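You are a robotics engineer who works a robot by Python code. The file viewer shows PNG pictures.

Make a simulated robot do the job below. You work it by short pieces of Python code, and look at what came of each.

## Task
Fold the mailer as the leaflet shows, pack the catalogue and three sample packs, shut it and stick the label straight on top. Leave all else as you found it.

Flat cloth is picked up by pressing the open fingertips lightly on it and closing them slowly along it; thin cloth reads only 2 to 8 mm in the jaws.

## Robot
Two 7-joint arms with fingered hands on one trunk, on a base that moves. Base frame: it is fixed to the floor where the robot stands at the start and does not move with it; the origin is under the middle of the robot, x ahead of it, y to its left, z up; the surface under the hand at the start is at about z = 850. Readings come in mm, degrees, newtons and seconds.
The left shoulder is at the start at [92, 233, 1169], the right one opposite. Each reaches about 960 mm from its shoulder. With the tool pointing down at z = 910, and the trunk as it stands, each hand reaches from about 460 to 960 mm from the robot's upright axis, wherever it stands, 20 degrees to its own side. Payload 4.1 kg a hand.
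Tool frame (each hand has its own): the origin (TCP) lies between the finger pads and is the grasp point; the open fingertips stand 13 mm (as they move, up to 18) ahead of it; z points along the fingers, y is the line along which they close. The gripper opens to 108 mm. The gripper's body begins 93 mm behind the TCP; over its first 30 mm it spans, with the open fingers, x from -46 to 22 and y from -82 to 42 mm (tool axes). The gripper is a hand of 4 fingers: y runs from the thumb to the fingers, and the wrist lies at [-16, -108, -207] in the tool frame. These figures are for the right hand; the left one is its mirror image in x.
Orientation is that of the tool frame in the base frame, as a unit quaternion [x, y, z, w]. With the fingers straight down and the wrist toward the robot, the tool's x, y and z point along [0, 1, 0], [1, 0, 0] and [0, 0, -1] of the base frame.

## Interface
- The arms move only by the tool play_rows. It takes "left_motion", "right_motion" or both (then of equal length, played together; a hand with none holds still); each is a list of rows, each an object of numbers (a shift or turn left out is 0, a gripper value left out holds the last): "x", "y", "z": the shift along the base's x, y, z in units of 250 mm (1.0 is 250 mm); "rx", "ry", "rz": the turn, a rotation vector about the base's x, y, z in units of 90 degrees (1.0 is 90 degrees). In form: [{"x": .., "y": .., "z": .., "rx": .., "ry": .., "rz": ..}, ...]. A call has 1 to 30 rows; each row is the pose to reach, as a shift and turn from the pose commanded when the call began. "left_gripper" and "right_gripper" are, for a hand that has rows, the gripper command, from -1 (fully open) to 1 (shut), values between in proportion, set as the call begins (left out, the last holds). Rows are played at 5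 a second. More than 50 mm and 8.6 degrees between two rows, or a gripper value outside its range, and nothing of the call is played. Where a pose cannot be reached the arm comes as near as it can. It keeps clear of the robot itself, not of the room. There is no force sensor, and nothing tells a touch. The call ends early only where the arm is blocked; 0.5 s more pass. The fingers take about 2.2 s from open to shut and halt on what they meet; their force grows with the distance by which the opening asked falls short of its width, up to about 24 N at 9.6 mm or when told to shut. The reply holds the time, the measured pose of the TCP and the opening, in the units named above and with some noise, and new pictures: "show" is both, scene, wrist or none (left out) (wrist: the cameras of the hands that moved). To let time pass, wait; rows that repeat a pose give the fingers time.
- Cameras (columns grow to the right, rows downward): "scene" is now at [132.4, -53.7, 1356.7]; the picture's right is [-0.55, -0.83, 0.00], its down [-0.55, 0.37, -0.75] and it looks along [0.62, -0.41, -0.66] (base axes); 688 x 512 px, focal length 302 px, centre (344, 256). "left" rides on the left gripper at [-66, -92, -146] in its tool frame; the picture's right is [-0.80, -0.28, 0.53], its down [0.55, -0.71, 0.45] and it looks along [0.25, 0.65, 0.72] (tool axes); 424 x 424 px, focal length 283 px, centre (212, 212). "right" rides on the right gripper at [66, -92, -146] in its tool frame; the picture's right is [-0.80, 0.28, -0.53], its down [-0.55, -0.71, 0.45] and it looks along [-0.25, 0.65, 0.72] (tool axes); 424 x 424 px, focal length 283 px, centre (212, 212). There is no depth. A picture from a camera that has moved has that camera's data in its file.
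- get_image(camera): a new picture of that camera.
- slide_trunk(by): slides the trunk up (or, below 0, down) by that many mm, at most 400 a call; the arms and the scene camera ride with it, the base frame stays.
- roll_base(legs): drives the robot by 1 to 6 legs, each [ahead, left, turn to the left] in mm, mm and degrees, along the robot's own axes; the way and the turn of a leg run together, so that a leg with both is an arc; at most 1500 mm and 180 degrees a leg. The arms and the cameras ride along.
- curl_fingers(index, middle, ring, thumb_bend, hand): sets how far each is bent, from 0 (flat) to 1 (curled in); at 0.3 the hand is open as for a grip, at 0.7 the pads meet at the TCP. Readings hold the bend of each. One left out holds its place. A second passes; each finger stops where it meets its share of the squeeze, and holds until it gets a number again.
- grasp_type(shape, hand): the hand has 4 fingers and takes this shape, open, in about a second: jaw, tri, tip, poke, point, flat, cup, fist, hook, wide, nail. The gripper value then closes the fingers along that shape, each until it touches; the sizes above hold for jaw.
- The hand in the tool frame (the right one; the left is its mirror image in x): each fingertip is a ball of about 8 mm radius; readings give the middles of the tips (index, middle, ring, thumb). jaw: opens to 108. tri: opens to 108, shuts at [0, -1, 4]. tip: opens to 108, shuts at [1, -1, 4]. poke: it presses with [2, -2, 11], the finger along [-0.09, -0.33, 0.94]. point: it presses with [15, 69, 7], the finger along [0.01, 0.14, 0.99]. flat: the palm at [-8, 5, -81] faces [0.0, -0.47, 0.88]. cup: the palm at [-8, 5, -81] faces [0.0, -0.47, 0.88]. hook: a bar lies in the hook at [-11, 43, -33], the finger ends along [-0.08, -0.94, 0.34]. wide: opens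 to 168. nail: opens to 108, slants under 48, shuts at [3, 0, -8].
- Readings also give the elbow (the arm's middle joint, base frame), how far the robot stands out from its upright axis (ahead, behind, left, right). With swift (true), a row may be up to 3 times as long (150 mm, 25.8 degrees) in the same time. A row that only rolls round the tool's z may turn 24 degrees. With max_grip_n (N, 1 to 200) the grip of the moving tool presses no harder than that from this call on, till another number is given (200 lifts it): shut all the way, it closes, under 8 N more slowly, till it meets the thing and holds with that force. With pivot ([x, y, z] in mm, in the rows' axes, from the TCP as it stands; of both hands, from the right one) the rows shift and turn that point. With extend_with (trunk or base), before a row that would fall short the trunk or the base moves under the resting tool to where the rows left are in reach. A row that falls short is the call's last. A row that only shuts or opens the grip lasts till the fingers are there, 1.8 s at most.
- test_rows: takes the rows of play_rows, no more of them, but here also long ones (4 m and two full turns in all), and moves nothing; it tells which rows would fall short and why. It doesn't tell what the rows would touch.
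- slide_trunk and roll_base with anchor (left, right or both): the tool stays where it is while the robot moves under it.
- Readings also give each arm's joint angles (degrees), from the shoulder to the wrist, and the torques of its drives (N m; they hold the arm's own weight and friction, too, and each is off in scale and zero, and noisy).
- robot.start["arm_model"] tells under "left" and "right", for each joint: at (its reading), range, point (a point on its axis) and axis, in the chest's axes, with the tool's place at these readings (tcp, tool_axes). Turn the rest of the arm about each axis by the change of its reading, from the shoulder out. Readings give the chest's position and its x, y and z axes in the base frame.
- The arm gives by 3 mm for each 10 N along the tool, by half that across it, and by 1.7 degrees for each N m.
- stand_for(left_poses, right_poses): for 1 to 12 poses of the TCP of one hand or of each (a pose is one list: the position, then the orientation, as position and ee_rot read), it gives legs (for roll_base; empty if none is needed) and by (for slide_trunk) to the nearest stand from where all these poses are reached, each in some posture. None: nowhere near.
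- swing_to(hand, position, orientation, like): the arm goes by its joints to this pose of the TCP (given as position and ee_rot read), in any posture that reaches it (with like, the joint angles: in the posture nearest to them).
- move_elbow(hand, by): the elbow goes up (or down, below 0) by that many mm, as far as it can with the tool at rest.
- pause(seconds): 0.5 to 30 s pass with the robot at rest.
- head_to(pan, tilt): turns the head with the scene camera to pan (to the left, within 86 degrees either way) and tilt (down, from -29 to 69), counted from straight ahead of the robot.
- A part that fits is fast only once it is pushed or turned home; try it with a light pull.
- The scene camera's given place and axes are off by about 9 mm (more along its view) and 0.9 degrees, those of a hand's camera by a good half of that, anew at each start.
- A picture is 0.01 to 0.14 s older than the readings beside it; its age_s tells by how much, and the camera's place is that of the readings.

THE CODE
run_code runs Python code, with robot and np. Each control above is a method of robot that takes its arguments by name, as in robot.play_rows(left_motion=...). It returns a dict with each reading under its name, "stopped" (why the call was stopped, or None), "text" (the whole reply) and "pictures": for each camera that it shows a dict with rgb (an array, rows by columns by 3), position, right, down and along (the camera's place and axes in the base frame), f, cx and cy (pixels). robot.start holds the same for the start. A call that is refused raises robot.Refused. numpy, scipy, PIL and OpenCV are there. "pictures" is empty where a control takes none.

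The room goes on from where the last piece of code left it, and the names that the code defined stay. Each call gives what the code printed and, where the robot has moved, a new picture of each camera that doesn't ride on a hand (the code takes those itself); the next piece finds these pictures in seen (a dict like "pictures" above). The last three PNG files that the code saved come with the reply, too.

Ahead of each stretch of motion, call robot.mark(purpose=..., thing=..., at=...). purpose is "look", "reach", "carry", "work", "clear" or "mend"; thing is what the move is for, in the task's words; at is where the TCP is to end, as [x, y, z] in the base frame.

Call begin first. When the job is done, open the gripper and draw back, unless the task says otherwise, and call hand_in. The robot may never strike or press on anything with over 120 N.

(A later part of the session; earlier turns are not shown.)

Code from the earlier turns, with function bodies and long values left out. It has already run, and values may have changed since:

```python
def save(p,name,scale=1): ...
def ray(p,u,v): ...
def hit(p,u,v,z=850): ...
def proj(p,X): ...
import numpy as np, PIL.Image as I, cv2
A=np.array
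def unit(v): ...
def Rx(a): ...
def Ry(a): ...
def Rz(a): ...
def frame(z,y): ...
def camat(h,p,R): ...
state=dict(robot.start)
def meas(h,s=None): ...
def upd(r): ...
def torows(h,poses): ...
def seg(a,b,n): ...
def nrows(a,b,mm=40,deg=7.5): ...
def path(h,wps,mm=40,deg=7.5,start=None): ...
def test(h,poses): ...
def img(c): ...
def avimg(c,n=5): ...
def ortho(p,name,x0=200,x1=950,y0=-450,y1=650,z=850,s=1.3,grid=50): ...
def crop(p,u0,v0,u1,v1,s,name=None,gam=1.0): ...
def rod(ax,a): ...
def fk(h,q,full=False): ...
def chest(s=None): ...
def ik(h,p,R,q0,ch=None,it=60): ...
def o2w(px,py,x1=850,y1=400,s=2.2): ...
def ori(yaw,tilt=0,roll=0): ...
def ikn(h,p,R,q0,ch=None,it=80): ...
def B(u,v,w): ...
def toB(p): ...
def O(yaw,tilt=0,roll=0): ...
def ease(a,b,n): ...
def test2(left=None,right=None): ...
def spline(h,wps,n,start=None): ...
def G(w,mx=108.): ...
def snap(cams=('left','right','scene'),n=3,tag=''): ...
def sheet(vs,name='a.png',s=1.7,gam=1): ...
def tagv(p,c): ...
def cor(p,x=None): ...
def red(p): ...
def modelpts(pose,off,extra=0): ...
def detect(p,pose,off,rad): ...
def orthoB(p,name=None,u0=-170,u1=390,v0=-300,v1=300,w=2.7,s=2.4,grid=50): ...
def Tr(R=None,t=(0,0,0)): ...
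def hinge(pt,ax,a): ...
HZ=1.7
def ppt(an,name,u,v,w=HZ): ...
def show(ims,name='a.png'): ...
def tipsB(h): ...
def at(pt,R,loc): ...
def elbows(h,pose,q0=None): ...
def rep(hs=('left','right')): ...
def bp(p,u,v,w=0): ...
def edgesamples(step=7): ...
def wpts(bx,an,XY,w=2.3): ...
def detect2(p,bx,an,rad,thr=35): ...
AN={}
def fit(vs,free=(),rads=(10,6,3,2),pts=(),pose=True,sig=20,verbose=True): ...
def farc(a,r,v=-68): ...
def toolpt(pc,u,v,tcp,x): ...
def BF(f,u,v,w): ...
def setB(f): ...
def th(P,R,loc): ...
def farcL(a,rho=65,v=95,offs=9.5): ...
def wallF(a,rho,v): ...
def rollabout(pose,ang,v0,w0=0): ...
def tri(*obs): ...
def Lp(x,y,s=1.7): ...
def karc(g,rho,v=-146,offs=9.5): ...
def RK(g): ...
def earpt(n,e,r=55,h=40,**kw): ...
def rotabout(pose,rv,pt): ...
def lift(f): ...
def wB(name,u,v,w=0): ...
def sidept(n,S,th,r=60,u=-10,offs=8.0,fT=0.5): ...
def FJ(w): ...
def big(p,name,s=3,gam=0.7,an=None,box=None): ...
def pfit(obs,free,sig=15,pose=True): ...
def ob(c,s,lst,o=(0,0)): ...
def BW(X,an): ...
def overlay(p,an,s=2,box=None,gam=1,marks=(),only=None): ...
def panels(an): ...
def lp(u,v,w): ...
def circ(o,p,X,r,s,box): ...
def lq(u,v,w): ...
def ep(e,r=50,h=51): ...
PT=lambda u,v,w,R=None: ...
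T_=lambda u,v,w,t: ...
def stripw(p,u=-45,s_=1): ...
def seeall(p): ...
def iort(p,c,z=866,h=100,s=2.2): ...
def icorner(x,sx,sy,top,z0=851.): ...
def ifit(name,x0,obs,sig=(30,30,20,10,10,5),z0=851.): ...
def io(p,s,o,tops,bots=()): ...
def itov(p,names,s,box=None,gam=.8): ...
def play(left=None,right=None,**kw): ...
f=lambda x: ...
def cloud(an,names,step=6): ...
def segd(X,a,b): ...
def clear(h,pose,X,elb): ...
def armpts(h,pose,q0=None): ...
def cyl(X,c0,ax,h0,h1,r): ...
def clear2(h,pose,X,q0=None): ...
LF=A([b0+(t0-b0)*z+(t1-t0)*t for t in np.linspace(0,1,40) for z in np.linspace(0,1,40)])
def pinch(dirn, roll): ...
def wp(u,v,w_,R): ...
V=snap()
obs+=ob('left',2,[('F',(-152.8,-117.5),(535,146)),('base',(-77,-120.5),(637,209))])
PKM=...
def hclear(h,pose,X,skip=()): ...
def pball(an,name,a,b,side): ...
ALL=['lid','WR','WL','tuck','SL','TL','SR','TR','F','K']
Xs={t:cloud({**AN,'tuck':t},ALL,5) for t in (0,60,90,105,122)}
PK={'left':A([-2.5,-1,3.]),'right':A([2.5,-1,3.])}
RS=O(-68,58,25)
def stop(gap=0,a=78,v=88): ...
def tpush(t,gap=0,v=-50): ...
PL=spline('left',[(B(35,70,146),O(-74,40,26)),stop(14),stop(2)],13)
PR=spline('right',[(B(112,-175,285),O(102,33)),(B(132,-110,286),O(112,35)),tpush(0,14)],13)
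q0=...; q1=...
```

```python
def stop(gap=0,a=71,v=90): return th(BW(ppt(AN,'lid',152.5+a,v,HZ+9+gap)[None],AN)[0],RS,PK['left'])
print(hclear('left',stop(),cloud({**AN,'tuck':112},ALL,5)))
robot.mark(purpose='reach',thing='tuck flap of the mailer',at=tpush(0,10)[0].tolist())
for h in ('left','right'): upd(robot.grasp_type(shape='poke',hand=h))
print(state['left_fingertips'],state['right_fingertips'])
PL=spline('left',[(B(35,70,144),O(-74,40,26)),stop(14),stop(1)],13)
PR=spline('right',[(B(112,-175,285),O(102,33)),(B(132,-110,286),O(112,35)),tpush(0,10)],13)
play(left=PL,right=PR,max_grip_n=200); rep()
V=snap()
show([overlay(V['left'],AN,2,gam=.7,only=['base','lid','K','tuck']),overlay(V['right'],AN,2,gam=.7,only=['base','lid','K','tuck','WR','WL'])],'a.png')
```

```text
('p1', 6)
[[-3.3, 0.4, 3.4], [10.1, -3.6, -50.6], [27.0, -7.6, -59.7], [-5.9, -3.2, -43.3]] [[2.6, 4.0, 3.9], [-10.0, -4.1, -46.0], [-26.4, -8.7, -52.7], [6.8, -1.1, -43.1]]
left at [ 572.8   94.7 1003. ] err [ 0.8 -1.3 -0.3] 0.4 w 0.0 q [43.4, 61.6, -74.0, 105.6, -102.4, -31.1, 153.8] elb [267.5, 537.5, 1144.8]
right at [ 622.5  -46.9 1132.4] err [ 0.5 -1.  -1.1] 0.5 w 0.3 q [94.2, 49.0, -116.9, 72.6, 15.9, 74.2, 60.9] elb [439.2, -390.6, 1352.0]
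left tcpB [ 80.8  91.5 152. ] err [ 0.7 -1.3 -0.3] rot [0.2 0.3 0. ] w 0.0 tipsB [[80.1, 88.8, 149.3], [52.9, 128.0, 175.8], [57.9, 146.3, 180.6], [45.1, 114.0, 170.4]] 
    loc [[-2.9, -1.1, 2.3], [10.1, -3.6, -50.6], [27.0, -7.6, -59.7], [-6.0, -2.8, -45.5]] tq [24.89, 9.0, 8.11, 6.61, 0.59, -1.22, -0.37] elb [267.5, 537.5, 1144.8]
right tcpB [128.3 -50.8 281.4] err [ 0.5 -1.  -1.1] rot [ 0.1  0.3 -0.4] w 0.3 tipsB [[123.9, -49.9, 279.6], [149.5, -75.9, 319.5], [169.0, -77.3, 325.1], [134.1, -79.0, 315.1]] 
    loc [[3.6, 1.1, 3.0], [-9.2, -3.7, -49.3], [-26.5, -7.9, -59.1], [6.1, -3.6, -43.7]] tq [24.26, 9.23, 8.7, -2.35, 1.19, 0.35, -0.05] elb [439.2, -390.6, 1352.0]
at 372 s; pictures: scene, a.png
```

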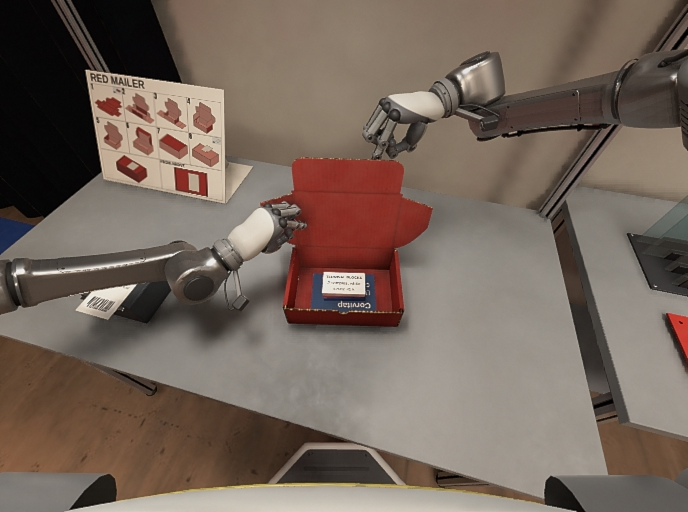

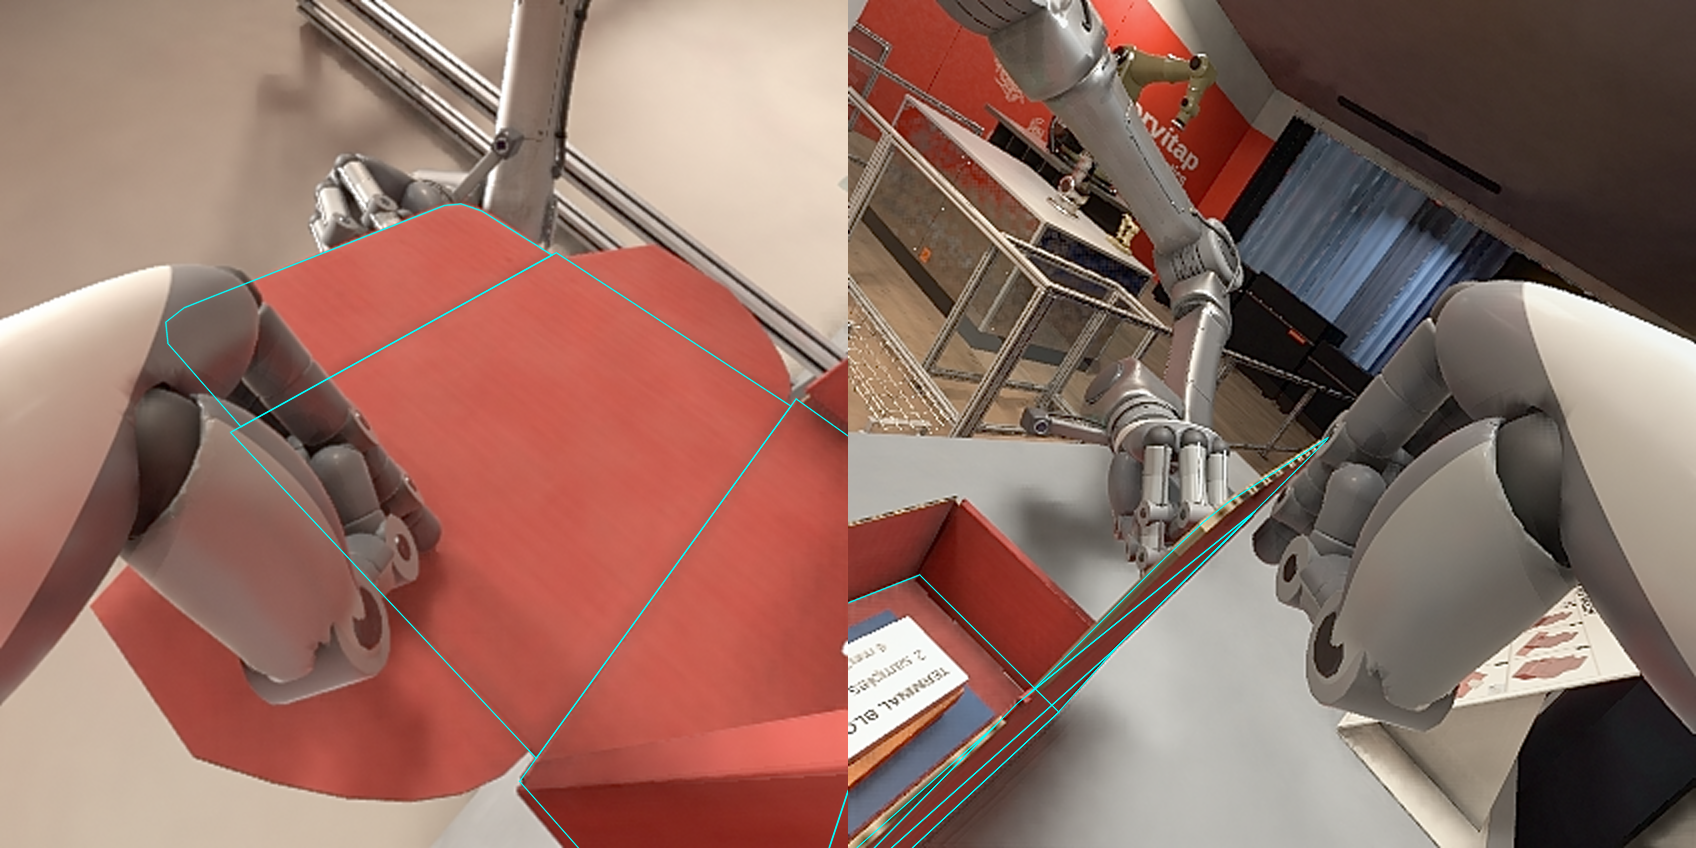

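```python
robot.mark(purpose='work',thing='tuck flap of the mailer',at=tpush(112)[0].tolist())
play(right=[tpush(0,3)]+[tpush(t) for t in (5,13,22,32,42,52,62)],quiet=True); rep(['right'])
V=snap()
an={**AN,'tuck':62}
show([overlay(V['left'],an,2,gam=.7,only=['base','lid','K','tuck']),overlay(V['right'],an,2,gam=.7,only=['base','lid','K','tuck','WR','WL'])],'a.png')
big(V['scene'],'b.png',s=4,gam=.7,an=an,box=(240,110,450,340))
```

```text
right tcpB [ 67.9 -51.6 264.3] err [ 0.2 -1.1  1.2] rot [-0.1  0.3  0.1] w 0.3 tipsB [[66.0, -49.6, 263.2], [82.0, -81.1, 302.5], [100.5, -87.3, 308.1], [66.4, -80.2, 298.1]] 
    loc [[1.5, 1.2, 2.2], [-9.2, -3.7, -49.3], [-26.5, -7.9, -59.1], [6.1, -3.6, -43.7]] tq [19.86, 6.91, 8.84, 0.52, 0.44, 0.65, 0.05] elb [388.7, -470.7, 1362.2]
at 374 s; pictures: scene, a.png, b.png
```

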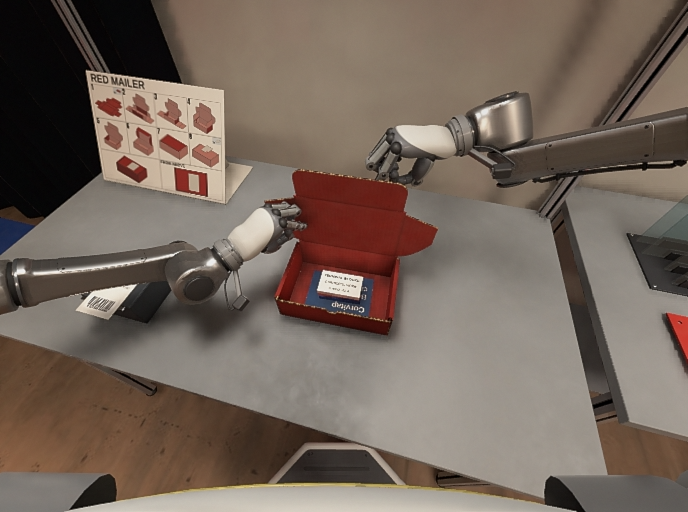

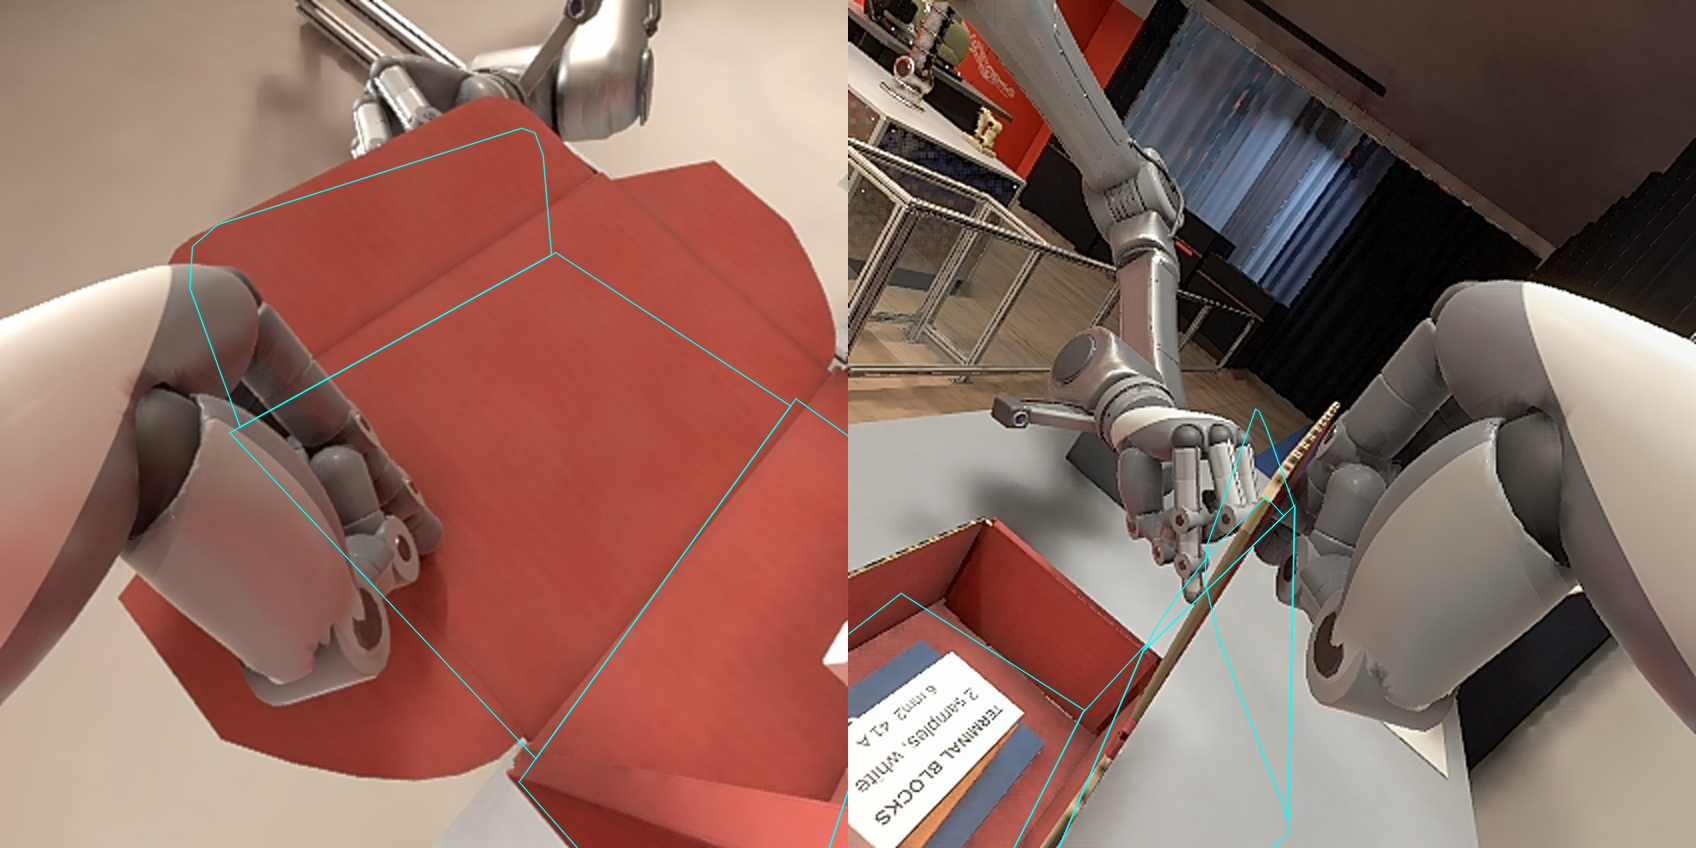

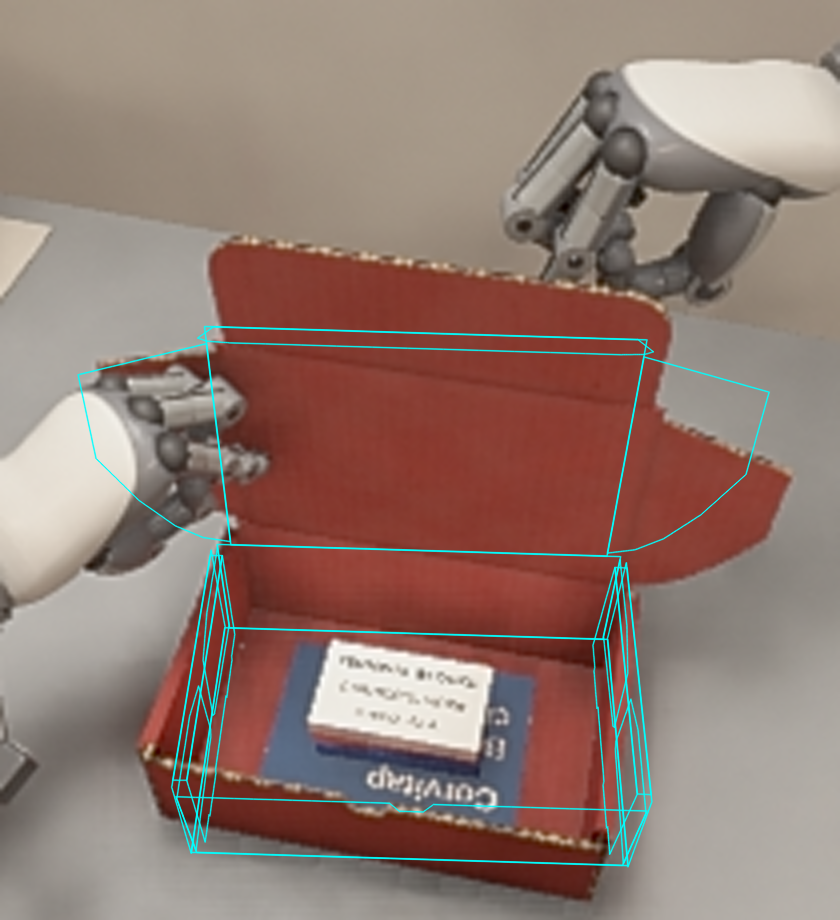

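```python
obs=ob('scene',4,[('base',(-77,120.5),(163,817)),('base',(-77,-120.5),(590,899)),('F',(-152.8,117.5),(144,752)),('F',(-152.8,-117.5),(603,850)),('WR',(271,-177),(790,476)),('WR',(216,-177),(768,537)),('WL',(271,177),(98,362)),('lid',(301,-109.5),(660,408))],(240,110))
obs+=ob('left',2,[('WR',(271,-177),(714,161)),('WR',(216,-177),(789,220)),('lid',(301,-109.5),(601,175)),('WL',(271,177),(119,597)),('WL',(216,177),(220,739)),('K',(152.5,117.5),(510,768)),('tuck',(369,-92),(498,96))])
obs+=ob('right',2,[('F',(-152.8,117.5),(143,519))])
setB((490,12,-8)); AN.update(lid=8,tuck=12)
pfit(obs,['F','K','lid','WR','WL','tuck'])
show([overlay(V['left'],AN,2,gam=.7,only=['base','lid','K','tuck','WR','WL']),overlay(V['right'],AN,2,gam=.7,only=['base','lid','K','tuck','WR','WL'])],'a.png')
print(toB(BW(A([ppt(AN,'lid',152.5,0),ppt(AN,'lid',301,0),ppt(AN,'tuck',371,0)]),AN)).round(1)); print(tipsB('left')[0],tipsB('right')[0]); rep()
```

```text
box [493.6, 9.6, -9.2] {'F': 87.4, 'K': 87.0, 'lid': 7.1, 'WR': 1.2, 'WL': -1.9, 'tuck': 5.5} res [0.5, 0.4, 0.0, 2.5, 0.6, 1.4, 0.4, 0.9, 0.7, 2.6, 0.4, 0.6, 3.2, 2.9, 3.2, 0.7]
[[ 80.3   0.   77.8]
 [ 69.7   0.  225.9]
 [ 58.   -0.  294.9]]
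[ 64.35869016  93.70651396 149.30970312] [ 74.80605722 -44.87079675 263.19194353]
left tcpB [ 64.6  96.5 152. ] err [ 1.  -1.4 -0.3] rot [ 0.1  0.3 -0.2] w 0.0 tipsB [[64.4, 93.7, 149.3], [30.9, 127.6, 175.8], [32.6, 146.6, 180.6], [26.8, 111.7, 169.7]] 
    loc [[-2.9, -1.1, 2.3], [10.1, -3.6, -50.6], [27.0, -7.6, -59.7], [-6.1, -2.7, -43.9]] tq [25.43, 8.41, 7.8, 6.58, 0.71, -1.13, -0.32] elb [268.7, 538.4, 1145.8]
right tcpB [ 77.  -46.5 264.3] err [ 0.4 -1.1  1.2] rot [-0.1  0.2  0.1] w 0.3 tipsB [[74.8, -44.9, 263.2], [96.0, -73.0, 302.5], [115.4, -75.9, 308.1], [80.5, -74.9, 298.1]] 
    loc [[1.5, 1.2, 2.2], [-9.2, -3.7, -49.3], [-26.5, -7.9, -59.1], [6.1, -3.6, -43.7]] tq [19.86, 6.91, 8.84, 0.52, 0.44, 0.65, 0.05] elb [388.7, -470.7, 1362.2]
at 374 s; pictures: a.png
```

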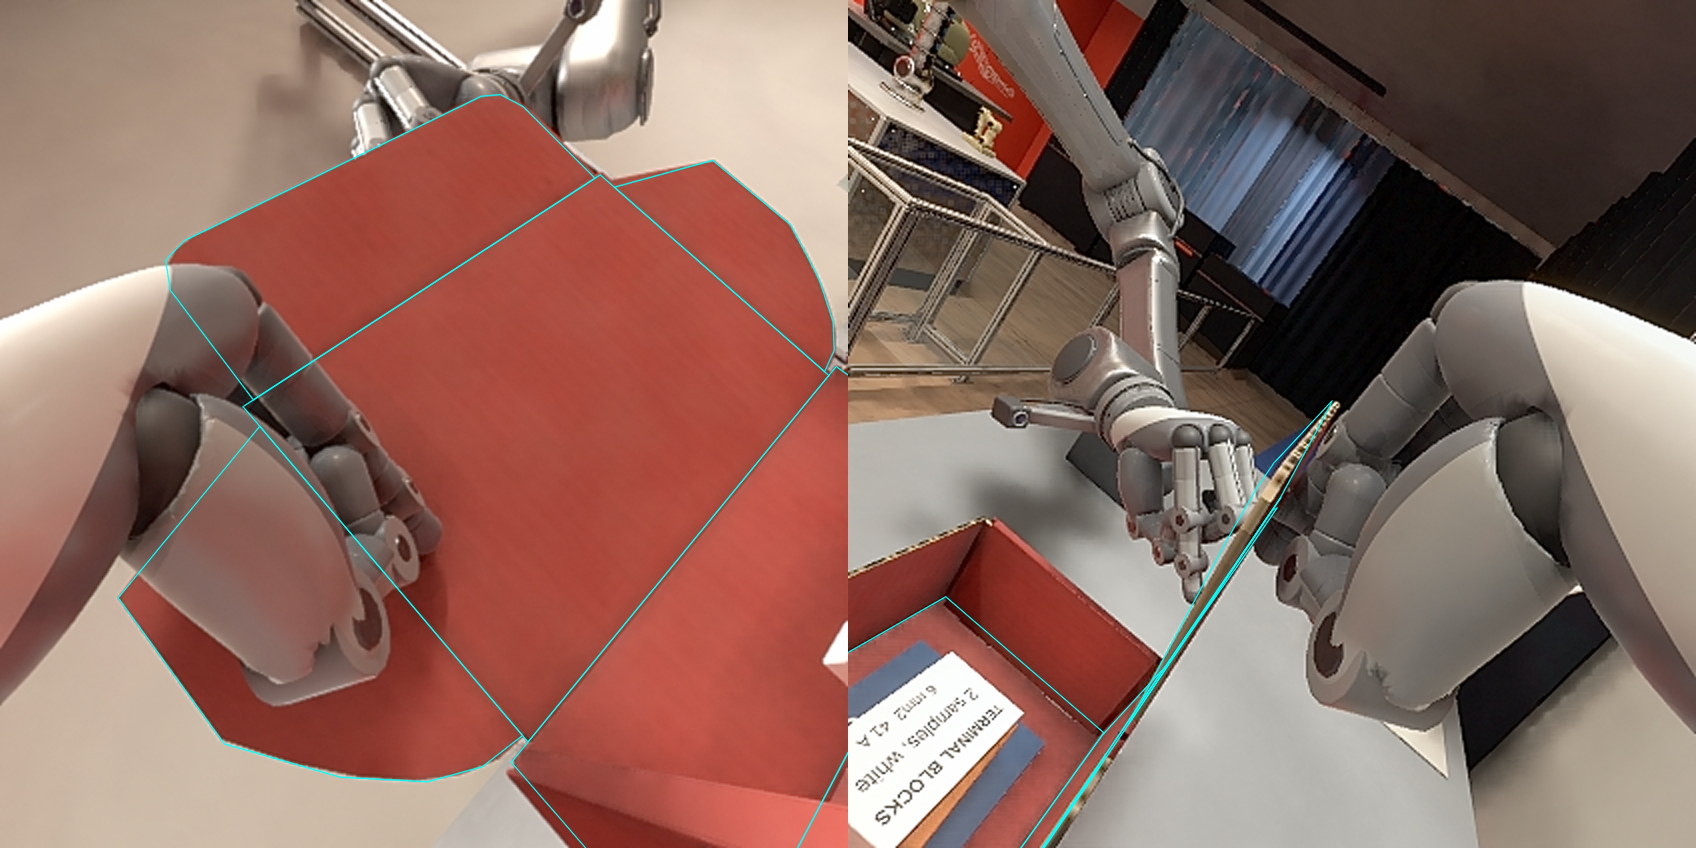

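```python
TIPM=dict(idip=((2,17,-16),10),ipip=((5,32,-42),11),ip1=((7,31,-60),11),mcp=((9,28,-80),13),mmcp=((-12,30,-82),13),rmcp=((-33,26,-86),14),mp=((-10,15,-58),11),rp=((-30,12,-60),11),mpip=((-10,0,-38),11),rpip=((-29,-2,-43),11),
 tip_=((0,-26,-14),11),tb=((-3,-45,-40),14),tb2=((-6,-52,-72),17),th=((-8,-58,-108),23),pa=((-12,5,-105),32),pb=((-13,-30,-130),33),pc=((-15,-65,-158),36),cam=((66,-92,-146),22))
def hclear(h,pose,X,M=None,skip=()):
    s=1 if h=='right' else -1; p,R=pose; d={k:np.linalg.norm(X-(p+R.apply(A(c_)*[s,1,1])),axis=1).min()-r_ for k,(c_,r_) in (M or PKM).items() if k not in skip}
    k=min(d,key=d.get); return k,round(d[k])
AN0={**AN,'lid':-2,'tuck':0,'WL':0,'WR':0}
def wingp(h,t,an=None,up=0,y0=165,y1=68,roll=28,a=108,b=52,tmax=133):
    an=an or AN; n='WR' if h=='right' else 'WL'; s=-1 if h=='right' else 1
    yaw=y0+(y1-y0)*t/tmax; R=O(-s*yaw,0,s*roll)
    P=BW(ppt({**an,n:t},n,152.5+a,s*(109.5+b))[None],an)[0]-R.apply([0,0,1])*up
    return th(P,R,[0,-0.5,3.5])
for y0,y1,roll in ((165,68,28),(155,72,35)):
  q0=q1=None
  for t in (0,30,60,90,115,133):
    Xt=cloud({**AN0,'WL':t,'WR':t},ALL,5); l=wingp('left',t,AN0,0,y0,y1,roll); r_=wingp('right',t,AN0,0,y0,y1,roll)
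    d,q0,e0=clear2('left',l,np.vstack([Xt,LF]),q0); d3,q1,e1=clear2('right',r_,Xt,q1)
    print(t,toB(l[0]).round(),hclear('left',l,Xt,TIPM,('idip','tip_')),min(d['hous'],d['wr'],d['fore']),q0.round(),round(e0),'|',hclear('right',r_,Xt,TIPM,('idip','tip_')),q1.round(),round(e1))
```

```text
0 [ 89. 163. 188.] ('mpip', 18) 146 [ 109.   32. -144.   64. -161.  -85.  169.] 52 | ('mpip', 18) [  95.   65. -119.   91.  -19.   64.   22.] 0
30 [ 63. 156. 191.] ('mpip', 17) 148 [ 115.   44. -144.   88. -156.  -60.  169.] 63 | ('mpip', 17) [  96.   73. -121.  108.  -19.   41.   38.] 0
60 [ 43. 136. 192.] ('mpip', 17) 136 [ 120.   50. -144.  106. -135.  -32.  169.] 58 | ('mpip', 17) [ 101.   75. -126.  122.  -20.   14.   56.] 0
90 [ 36. 109. 193.] ('mpip', 17) 127 [ 123.   48. -144.  112. -111.  -19.  169.] 29 | ('mpip', 17) [ 110.   67. -137.  132.  -16.  -15.   73.] 0
115 [ 41.  87. 193.] ('mpip', 17) 113 [ 125.   45. -144.  112.  -92.  -13.  169.] 0 | ('mpip', 17) [ 115.   57. -140.  136.   -4.  -36.   83.] 0
133 [ 51.  73. 192.] ('mpip', 17) 132 [ 120.   47. -144.  121.  -25.  -20.  107.] 0 | ('mpip', 17) [ 117.   49. -139.  137.    8.  -48.   91.] 0
0 [ 89. 163. 188.] ('mpip', 18) 160 [ 111.   37. -144.   72. -161.  -77.  169.] 33 | ('mpip', 18) [  91.   71. -117.   99.  -15.   52.   21.] 0
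30 [ 62. 156. 191.] ('mpip', 17) 157 [ 115.   47. -144.   92. -150.  -54.  169.] 44 | ('mpip', 17) [  92.   78. -119.  115.  -16.   29.   33.] 0
60 [ 43. 136. 192.] ('mpip', 17) 145 [ 119.   51. -144.  106. -133.  -33.  169.] 34 | ('mpip', 17) [  97.   78. -124.  128.  -17.    3.   47.] 0
90 [ 36. 109. 193.] ('mpip', 17) 132 [ 123.   49. -144.  111. -114.  -21.  169.] 7 | ('mpip', 17) [ 103.   69. -131.  137.  -11.  -26.   59.] 0
115 [ 41.  87. 192.] ('mpip', 17) 122 [  98.   62. -105.  117. -113.   17.  168.] 0 | ('mpip', 17) [ 105.   60. -130.  140.   -1.  -47.   68.] 0
133 [ 50.  73. 192.] ('mpip', 17) 127 [  67.   56.  -62.  119. -123.   51.  169.] 0 | ('mpip', 17) [ 106.   53. -128.  140.    9.  -59.   75.] 0
at 374 s; pictures: none, as the robot has not moved
```

```python
Xc=np.vstack([cloud(AN,ALL,5),cloud(AN0,ALL,5)])
PL=spline('left',[(B(36,112,162),O(-62,50,25)),(B(15,150,195),O(-80,28,26)),(B(15,200,245),O(-118,6,28))],13)
PR=spline('right',[(B(112,-58,272),O(112,35)),(B(138,-120,282),O(118,24,-6)),(B(122,-205,280),O(132,6,-22))],13)
print(test('left',PL+spline('left',[wingp('left',0,AN0,40),wingp('left',0,AN0),wingp('left',60,AN0),wingp('left',133,AN0)],12,start=PL[-1])))
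print(test('right',PR+spline('right',[wingp('right',0,AN0,40),wingp('right',0,AN0),wingp('right',60,AN0),wingp('right',133,AN0)],12,start=PR[-1])))
Xn=cloud(AN,ALL,5); X0=cloud(AN0,ALL,5)
print([hclear('left',p,Xn)[1] for p in PL],[hclear('right',p,X0)[1] for p in PR])
for e,q in elbows('left',meas('left'))[::3]: print(e,q)
```

```text
left hand would fall short: row 6, 7, 8, 9, 10, 11, 12, 13, 14, 15, 16, 17, 18, 19, 20, 21, 22, 23 (row 6: joint 3, 7 at its end (1 is at the shoulder); short by 8.0 mm and 4.0 degrees; another posture of the arm reaches the last pose; with extend_with the robot looks for a place from which the rows are in reach)
left fingertips at the last pose, as now bent (base frame): [[554.0, 74.0, 1039.0], [540.0, 74.0, 1092.0], [550.0, 80.0, 1108.0], [530.0, 70.0, 1079.0]]
every row is in reach
right fingertips at the last pose, as now bent (base frame): [[532.0, -70.0, 1039.0], [517.0, -67.0, 1092.0], [524.0, -75.0, 1109.0], [507.0, -61.0, 1079.0]]
[27, 39, 47, 52, 55, 58, 60, 63, 68, 73, 78, 83, 87] [-7, -8, 5, 15, 22, 34, 48, 59, 69, 78, 86, 92, 95]
[ 226.  534. 1083.] [  29   56  -51  106 -124  -15  169]
[ 242.  538. 1105.] [  34   58  -59  105 -114  -21  161]
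[ 264.  539. 1134.] [  41   61  -70  105 -105  -28  156]
[ 295.  534. 1176.] [ 52  62 -87 105 -97 -39 152]
[ 320.  523. 1207.] [ 61  62 -99 105 -92 -46 151]
[ 346.  506. 1238.] [  70   60 -112  104  -87  -54  152]
[ 371.  481. 1268.] [  78   56 -124  104  -82  -63  153]
[ 396.  448. 1296.] [  85   51 -136  104  -77  -72  154]
at 374 s; pictures: scene
```

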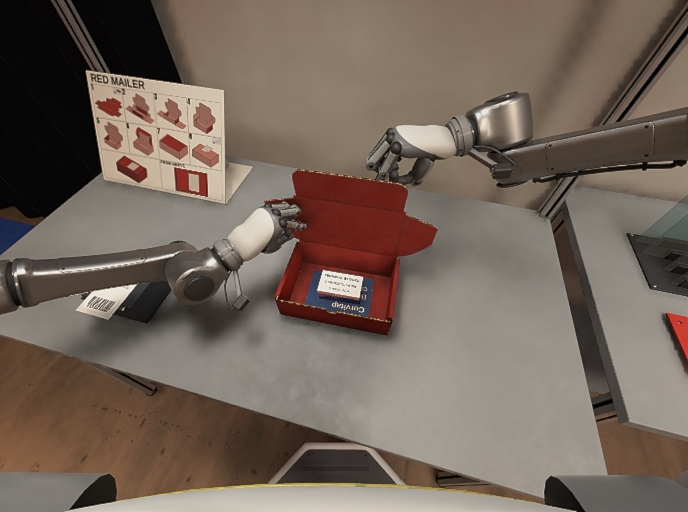

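```python
def trk(h,P,q0=None):
    out=[]
    for p in P:
        q0,er=ik(h,p[0],p[1],q0 if q0 is not None else state[h+'_joint angles']); out.append(q0.round().astype(int).tolist()[2:]+[round(er)])
    return out
for wps in ([(B(38,108,160),O(-52,40,27)),(B(20,125,178),O(-54,8,30)),(B(14,170,215),O(-84,0,28)),(B(22,205,248),O(-122,0,28))],
            [(B(38,108,160),O(-50,36,24)),(B(20,125,178),O(-50,0,22)),(B(14,170,215),O(-82,-6,22)),(B(22,205,248),O(-122,0,26))]):
    PL=spline('left',wps,19)
    ext=spline('left',[wingp('left',0,AN0,40),wingp('left',0,AN0),wingp('left',60,AN0),wingp('left',133,AN0)],11,start=PL[-1])
    print(test('left',PL+ext)[:260]); print(trk('left',PL)[::3]); print([hclear('left',p,Xc)[1] for p in PL])
```

```text
every row is in reach
left fingertips at the last pose, as now bent (base frame): [[554.0, 74.0, 1039.0], [540.0, 74.0, 1092.0], [550.0, 80.0, 1108.0], [530.0, 70.0, 1079.0]]
[[-72, 108, -96, -27, 145, 0], [-82, 123, -49, -32, 95, 0], [-103, 134, -15, -42, 70, 0], [-115, 136, 7, -28, 50, 0], [-139, 128, 19, 4, 28, 0], [-143, 113, 3, 32, 30, 0], [-142, 104, 0, 49, 23, 0]]
[19, 25, 32, 37, 42, 44, 39, 33, 33, 38, 46, 54, 64, 71, 75, 78, 81, 83, 85]
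every row is in reach
left fingertips at the last pose, as now bent (base frame): [[554.0, 74.0, 1039.0], [540.0, 74.0, 1092.0], [550.0, 80.0, 1108.0], [530.0, 70.0, 1079.0]]
[[-72, 108, -95, -26, 145, 0], [-86, 123, -44, -32, 95, 0], [-109, 134, -4, -41, 72, 0], [-124, 135, 24, -29, 50, 0], [-144, 133, 76, -2, -14, 0], [-100, 121, 134, -39, -86, 0], [-91, 110, 145, -55, -108, 0]]
[19, 24, 30, 35, 38, 33, 25, 17, 14, 19, 28, 38, 50, 62, 73, 78, 81, 83, 85]
at 374 s; pictures: scene
```

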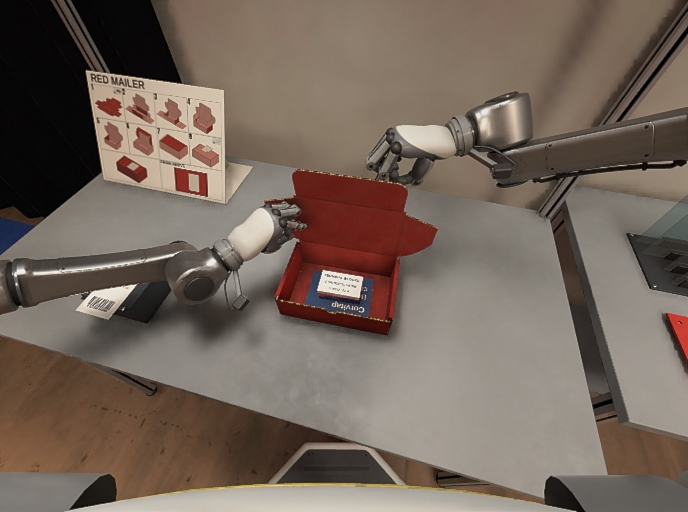

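```python
PL=spline('left',[(B(38,108,160),O(-52,40,27)),(B(20,125,178),O(-54,8,30)),(B(14,170,215),O(-84,0,28)),(B(22,205,248),O(-122,0,28))],19)
PR=spline('right',[(B(115,-52,274),O(112,35)),(B(142,-115,284),O(118,24,-6)),(B(122,-205,280),O(134,4,-24))],19)
robot.mark(purpose='mend',thing='wings of the mailer lid',at=wingp('right',0,AN0)[0].tolist())
play(left=PL,right=PR)
for h in ('left','right'): upd(robot.grasp_type(shape='tip',hand=h))
V=snap()
show([overlay(V['left'],AN0,2,gam=.7,only=['base','lid','K','F','tuck','WR','WL']),overlay(V['right'],AN0,2,gam=.7,only=['base','lid','K','F','tuck','WR','WL'])],'a.png')
big(V['scene'],'b.png',s=4,gam=.7,an=AN0,box=(240,110,460,350))
```

```text
left at [ 548.4  207.8 1098.2] err [ 0.3 -0.7 -0.8] 0.2 w 0.0 q [108.8, 72.6, -130.2, 102.8, -10.4, 50.0, 33.1] elb [294.5, 507.4, 1434.7]
right at [ 580.8 -211.2 1132.8] err [-0.4  1.1  1.8] 0.3 w 0.3 q [105.6, 77.4, -122.8, 97.7, -13.1, 55.5, 46.5] elb [314.7, -519.5, 1424.7]
at 381 s; pictures: scene, a.png, b.png
```

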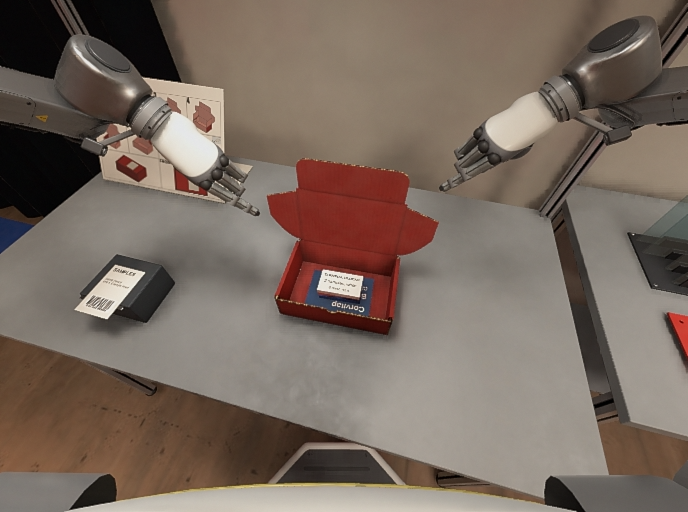

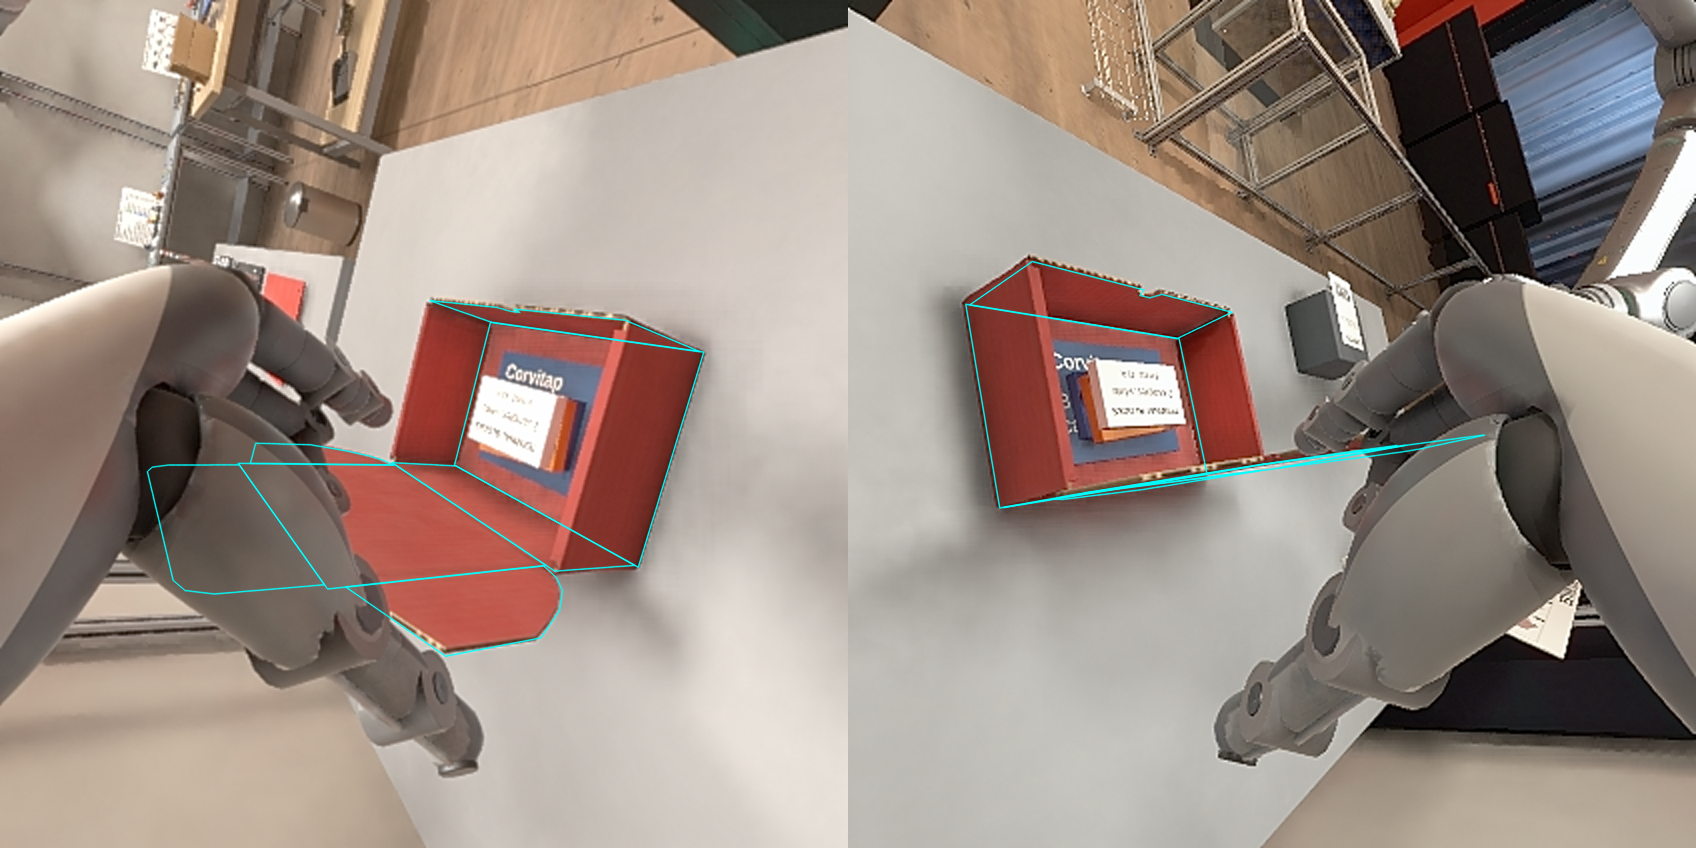

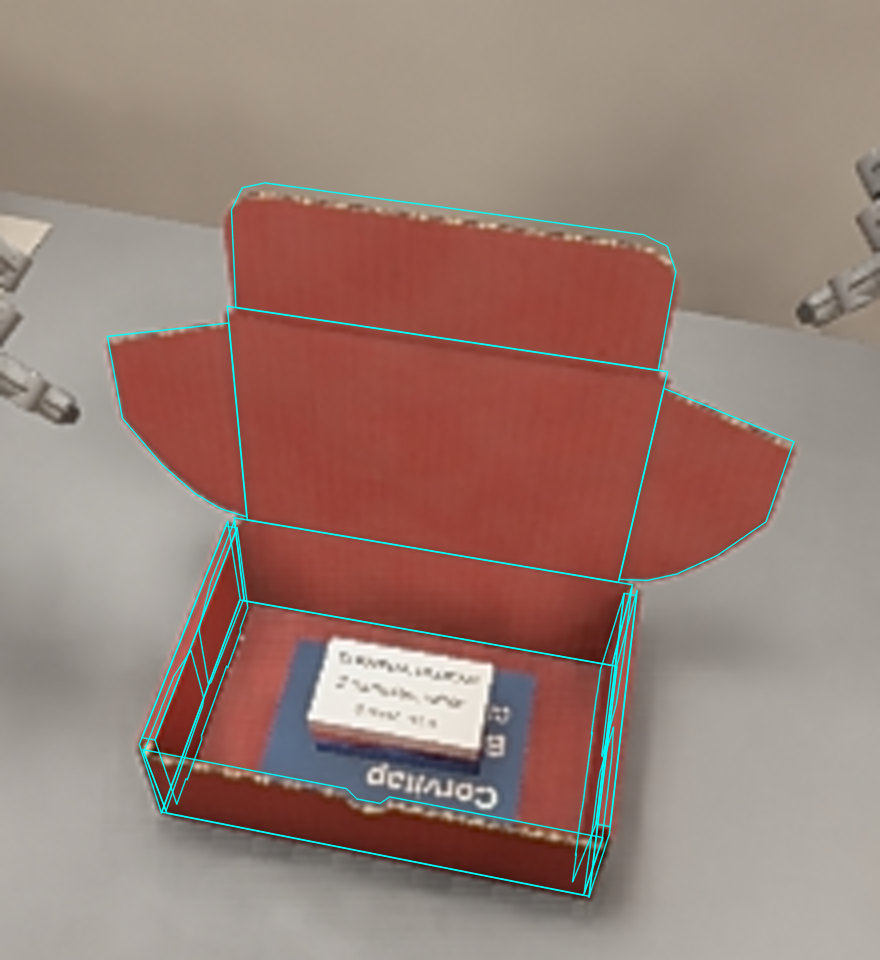

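```python
AN.update(AN0)
obs=ob('left',2,[('base',(-77,120.5),(703,353)),('base',(77,120.5),(637,567)),('WL',(271,177),(446,651)),('WL',(216,177),(540,637)),('F',(-152.8,117.5),(628,316)),('F',(-152.8,-117.5),(429,299))])
obs+=ob('right',2,[('base',(-77,-120.5),(117,303)),('base',(77,-120.5),(152,507)),('F',(-152.8,-117.5),(183,257)),('F',(-152.8,117.5),(383,309))])
obs+=ob('scene',4,[('WR',(271,-177),(793,443)),('WL',(271,177),(109,340)),('tuck',(369,92),(243,194)),('tuck',(369,-92),(662,252)),('lid',(301,-109.5),(666,374)),('lid',(301,109.5),(229,308))],(240,110))
pfit(obs,['F','lid','WR','WL','tuck'],sig=4)
X0=cloud(AN,ALL,5)
PL=spline('left',[wingp('left',2,AN,62),wingp('left',1,AN,30)],11)
PR=spline('right',[wingp('right',2,AN,62),wingp('right',1,AN,30)],11)
for h,P in (('left',PL),('right',PR)):
    print([round(np.linalg.norm(X0-(p+R.apply([0,y,4])),axis=1).min()) for (p,R),y in zip(P,np.maximum(28,61-5*np.arange(11)))],[round(np.linalg.norm(X0-(p+R.apply([0,-y,2])),axis=1).min()) for (p,R),y in zip(P,np.maximum(28,61-5*np.arange(11)))],[hclear(h,p,X0,TIPM)[1] for p in P])
test2(PL,PR)
```

```text
box [493.5, 9.3, -9.3] {'F': 85.4, 'lid': -0.9, 'WR': -1.0, 'WL': -0.2, 'tuck': 3.2} res [0.9, 0.6, 0.5, 0.6, 0.7, 1.1, 0.1, 1.0, 0.2, 0.4, 0.5, 0.6, 1.4, 1.3, 0.7, 0.7]
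[106, 105, 104, 103, 100, 95, 86, 73, 59, 45, 36] [100, 99, 99, 98, 96, 91, 82, 69, 54, 39, 28] [92, 94, 96, 97, 97, 93, 86, 73, 57, 41, 27]
[61, 69, 76, 83, 85, 81, 74, 65, 54, 43, 36] [127, 120, 112, 105, 96, 85, 73, 60, 47, 35, 27] [89, 90, 91, 92, 90, 86, 76, 64, 50, 37, 27]
every row is in reach
left fingertips at the last pose, as now bent (base frame): [[544.0, 162.0, 1062.0], [606.0, 185.0, 1116.0], [611.0, 175.0, 1132.0], [665.0, 169.0, 1068.0]]
right fingertips at the last pose, as now bent (base frame): [[496.0, -152.0, 1062.0], [544.0, -193.0, 1115.0], [552.0, -186.0, 1132.0], [601.0, -196.0, 1067.0]]
at 381 s; pictures: scene
```

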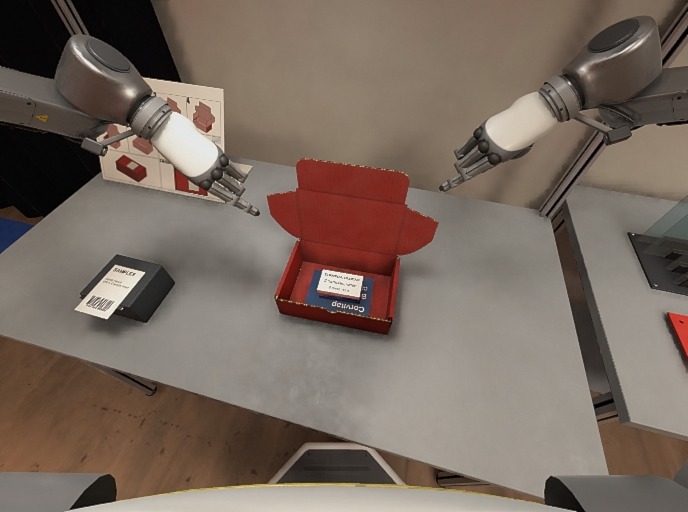

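```python
WK=dict(a=105,b=51)
PL=spline('left',[wingp('left',1,AN,62,**WK),wingp('left',0,AN,30,**WK),wingp('left',0,AN,0,**WK)],14)
PR=spline('right',[wingp('right',0,AN,62,**WK),wingp('right',-1,AN,30,**WK),wingp('right',-1,AN,0,**WK)],14)
robot.mark(purpose='reach',thing='wings of the mailer lid',at=PR[-1][0].tolist())
play(left=PL,right=PR,lg=G(30),rg=G(30)); rep()
V=snap()
show([overlay(V['left'],AN,2,gam=.7,only=['base','lid','K','F','tuck','WR','WL']),overlay(V['right'],AN,2,gam=.7,only=['base','lid','K','F','tuck','WR','WL'])],'a.png')
```

```text
left at [ 606.4  155.8 1037.4] err [1.3 0.7 0.8] 0.2 w 28.4 q [95.9, 45.6, -121.6, 65.5, -17.1, 86.1, 5.6] elb [418.2, 388.0, 1353.2]
right at [ 552.7 -164.  1035.8] err [-1.   0.7 -0.8] 0.5 w 26.9 q [95.8, 65.0, -120.3, 92.7, -18.6, 63.2, 21.6] elb [380.8, -472.5, 1381.9]
left tcpB [ 87.8 162.9 186.4] err [1.1 0.9 0.8] rot [-0.1  0.2  0.1] w 28.4 tipsB [[67.0, 155.4, 182.8], [87.5, 178.3, 235.8], [94.2, 169.1, 251.8], [110.6, 166.5, 183.9]] 
    loc [[-0.2, 22.0, 4.1], [10.1, -3.6, -50.6], [27.0, -7.6, -59.7], [1.0, -23.0, 3.3]] tq [39.87, 5.7, 5.64, 1.01, 0.98, 0.61, -0.27] elb [418.2, 388.0, 1353.2]
right tcpB [  86.5 -161.4  184.8] err [-1.1  0.6 -0.8] rot [ 0.2  0.4 -0.1] w 26.9 tipsB [[66.3, -153.8, 180.5], [86.3, -177.7, 233.6], [93.5, -167.8, 249.4], [110.8, -164.7, 183.3]] 
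    loc [[0.0, 21.4, 5.1], [-9.0, -3.5, -50.5], [-26.5, -7.9, -59.1], [-1.9, -24.4, 2.5]] tq [21.1, 7.25, 8.07, -0.33, 1.21, 0.2, -0.04] elb [380.8, -472.5, 1381.9]
at 385 s; pictures: scene, a.png
```

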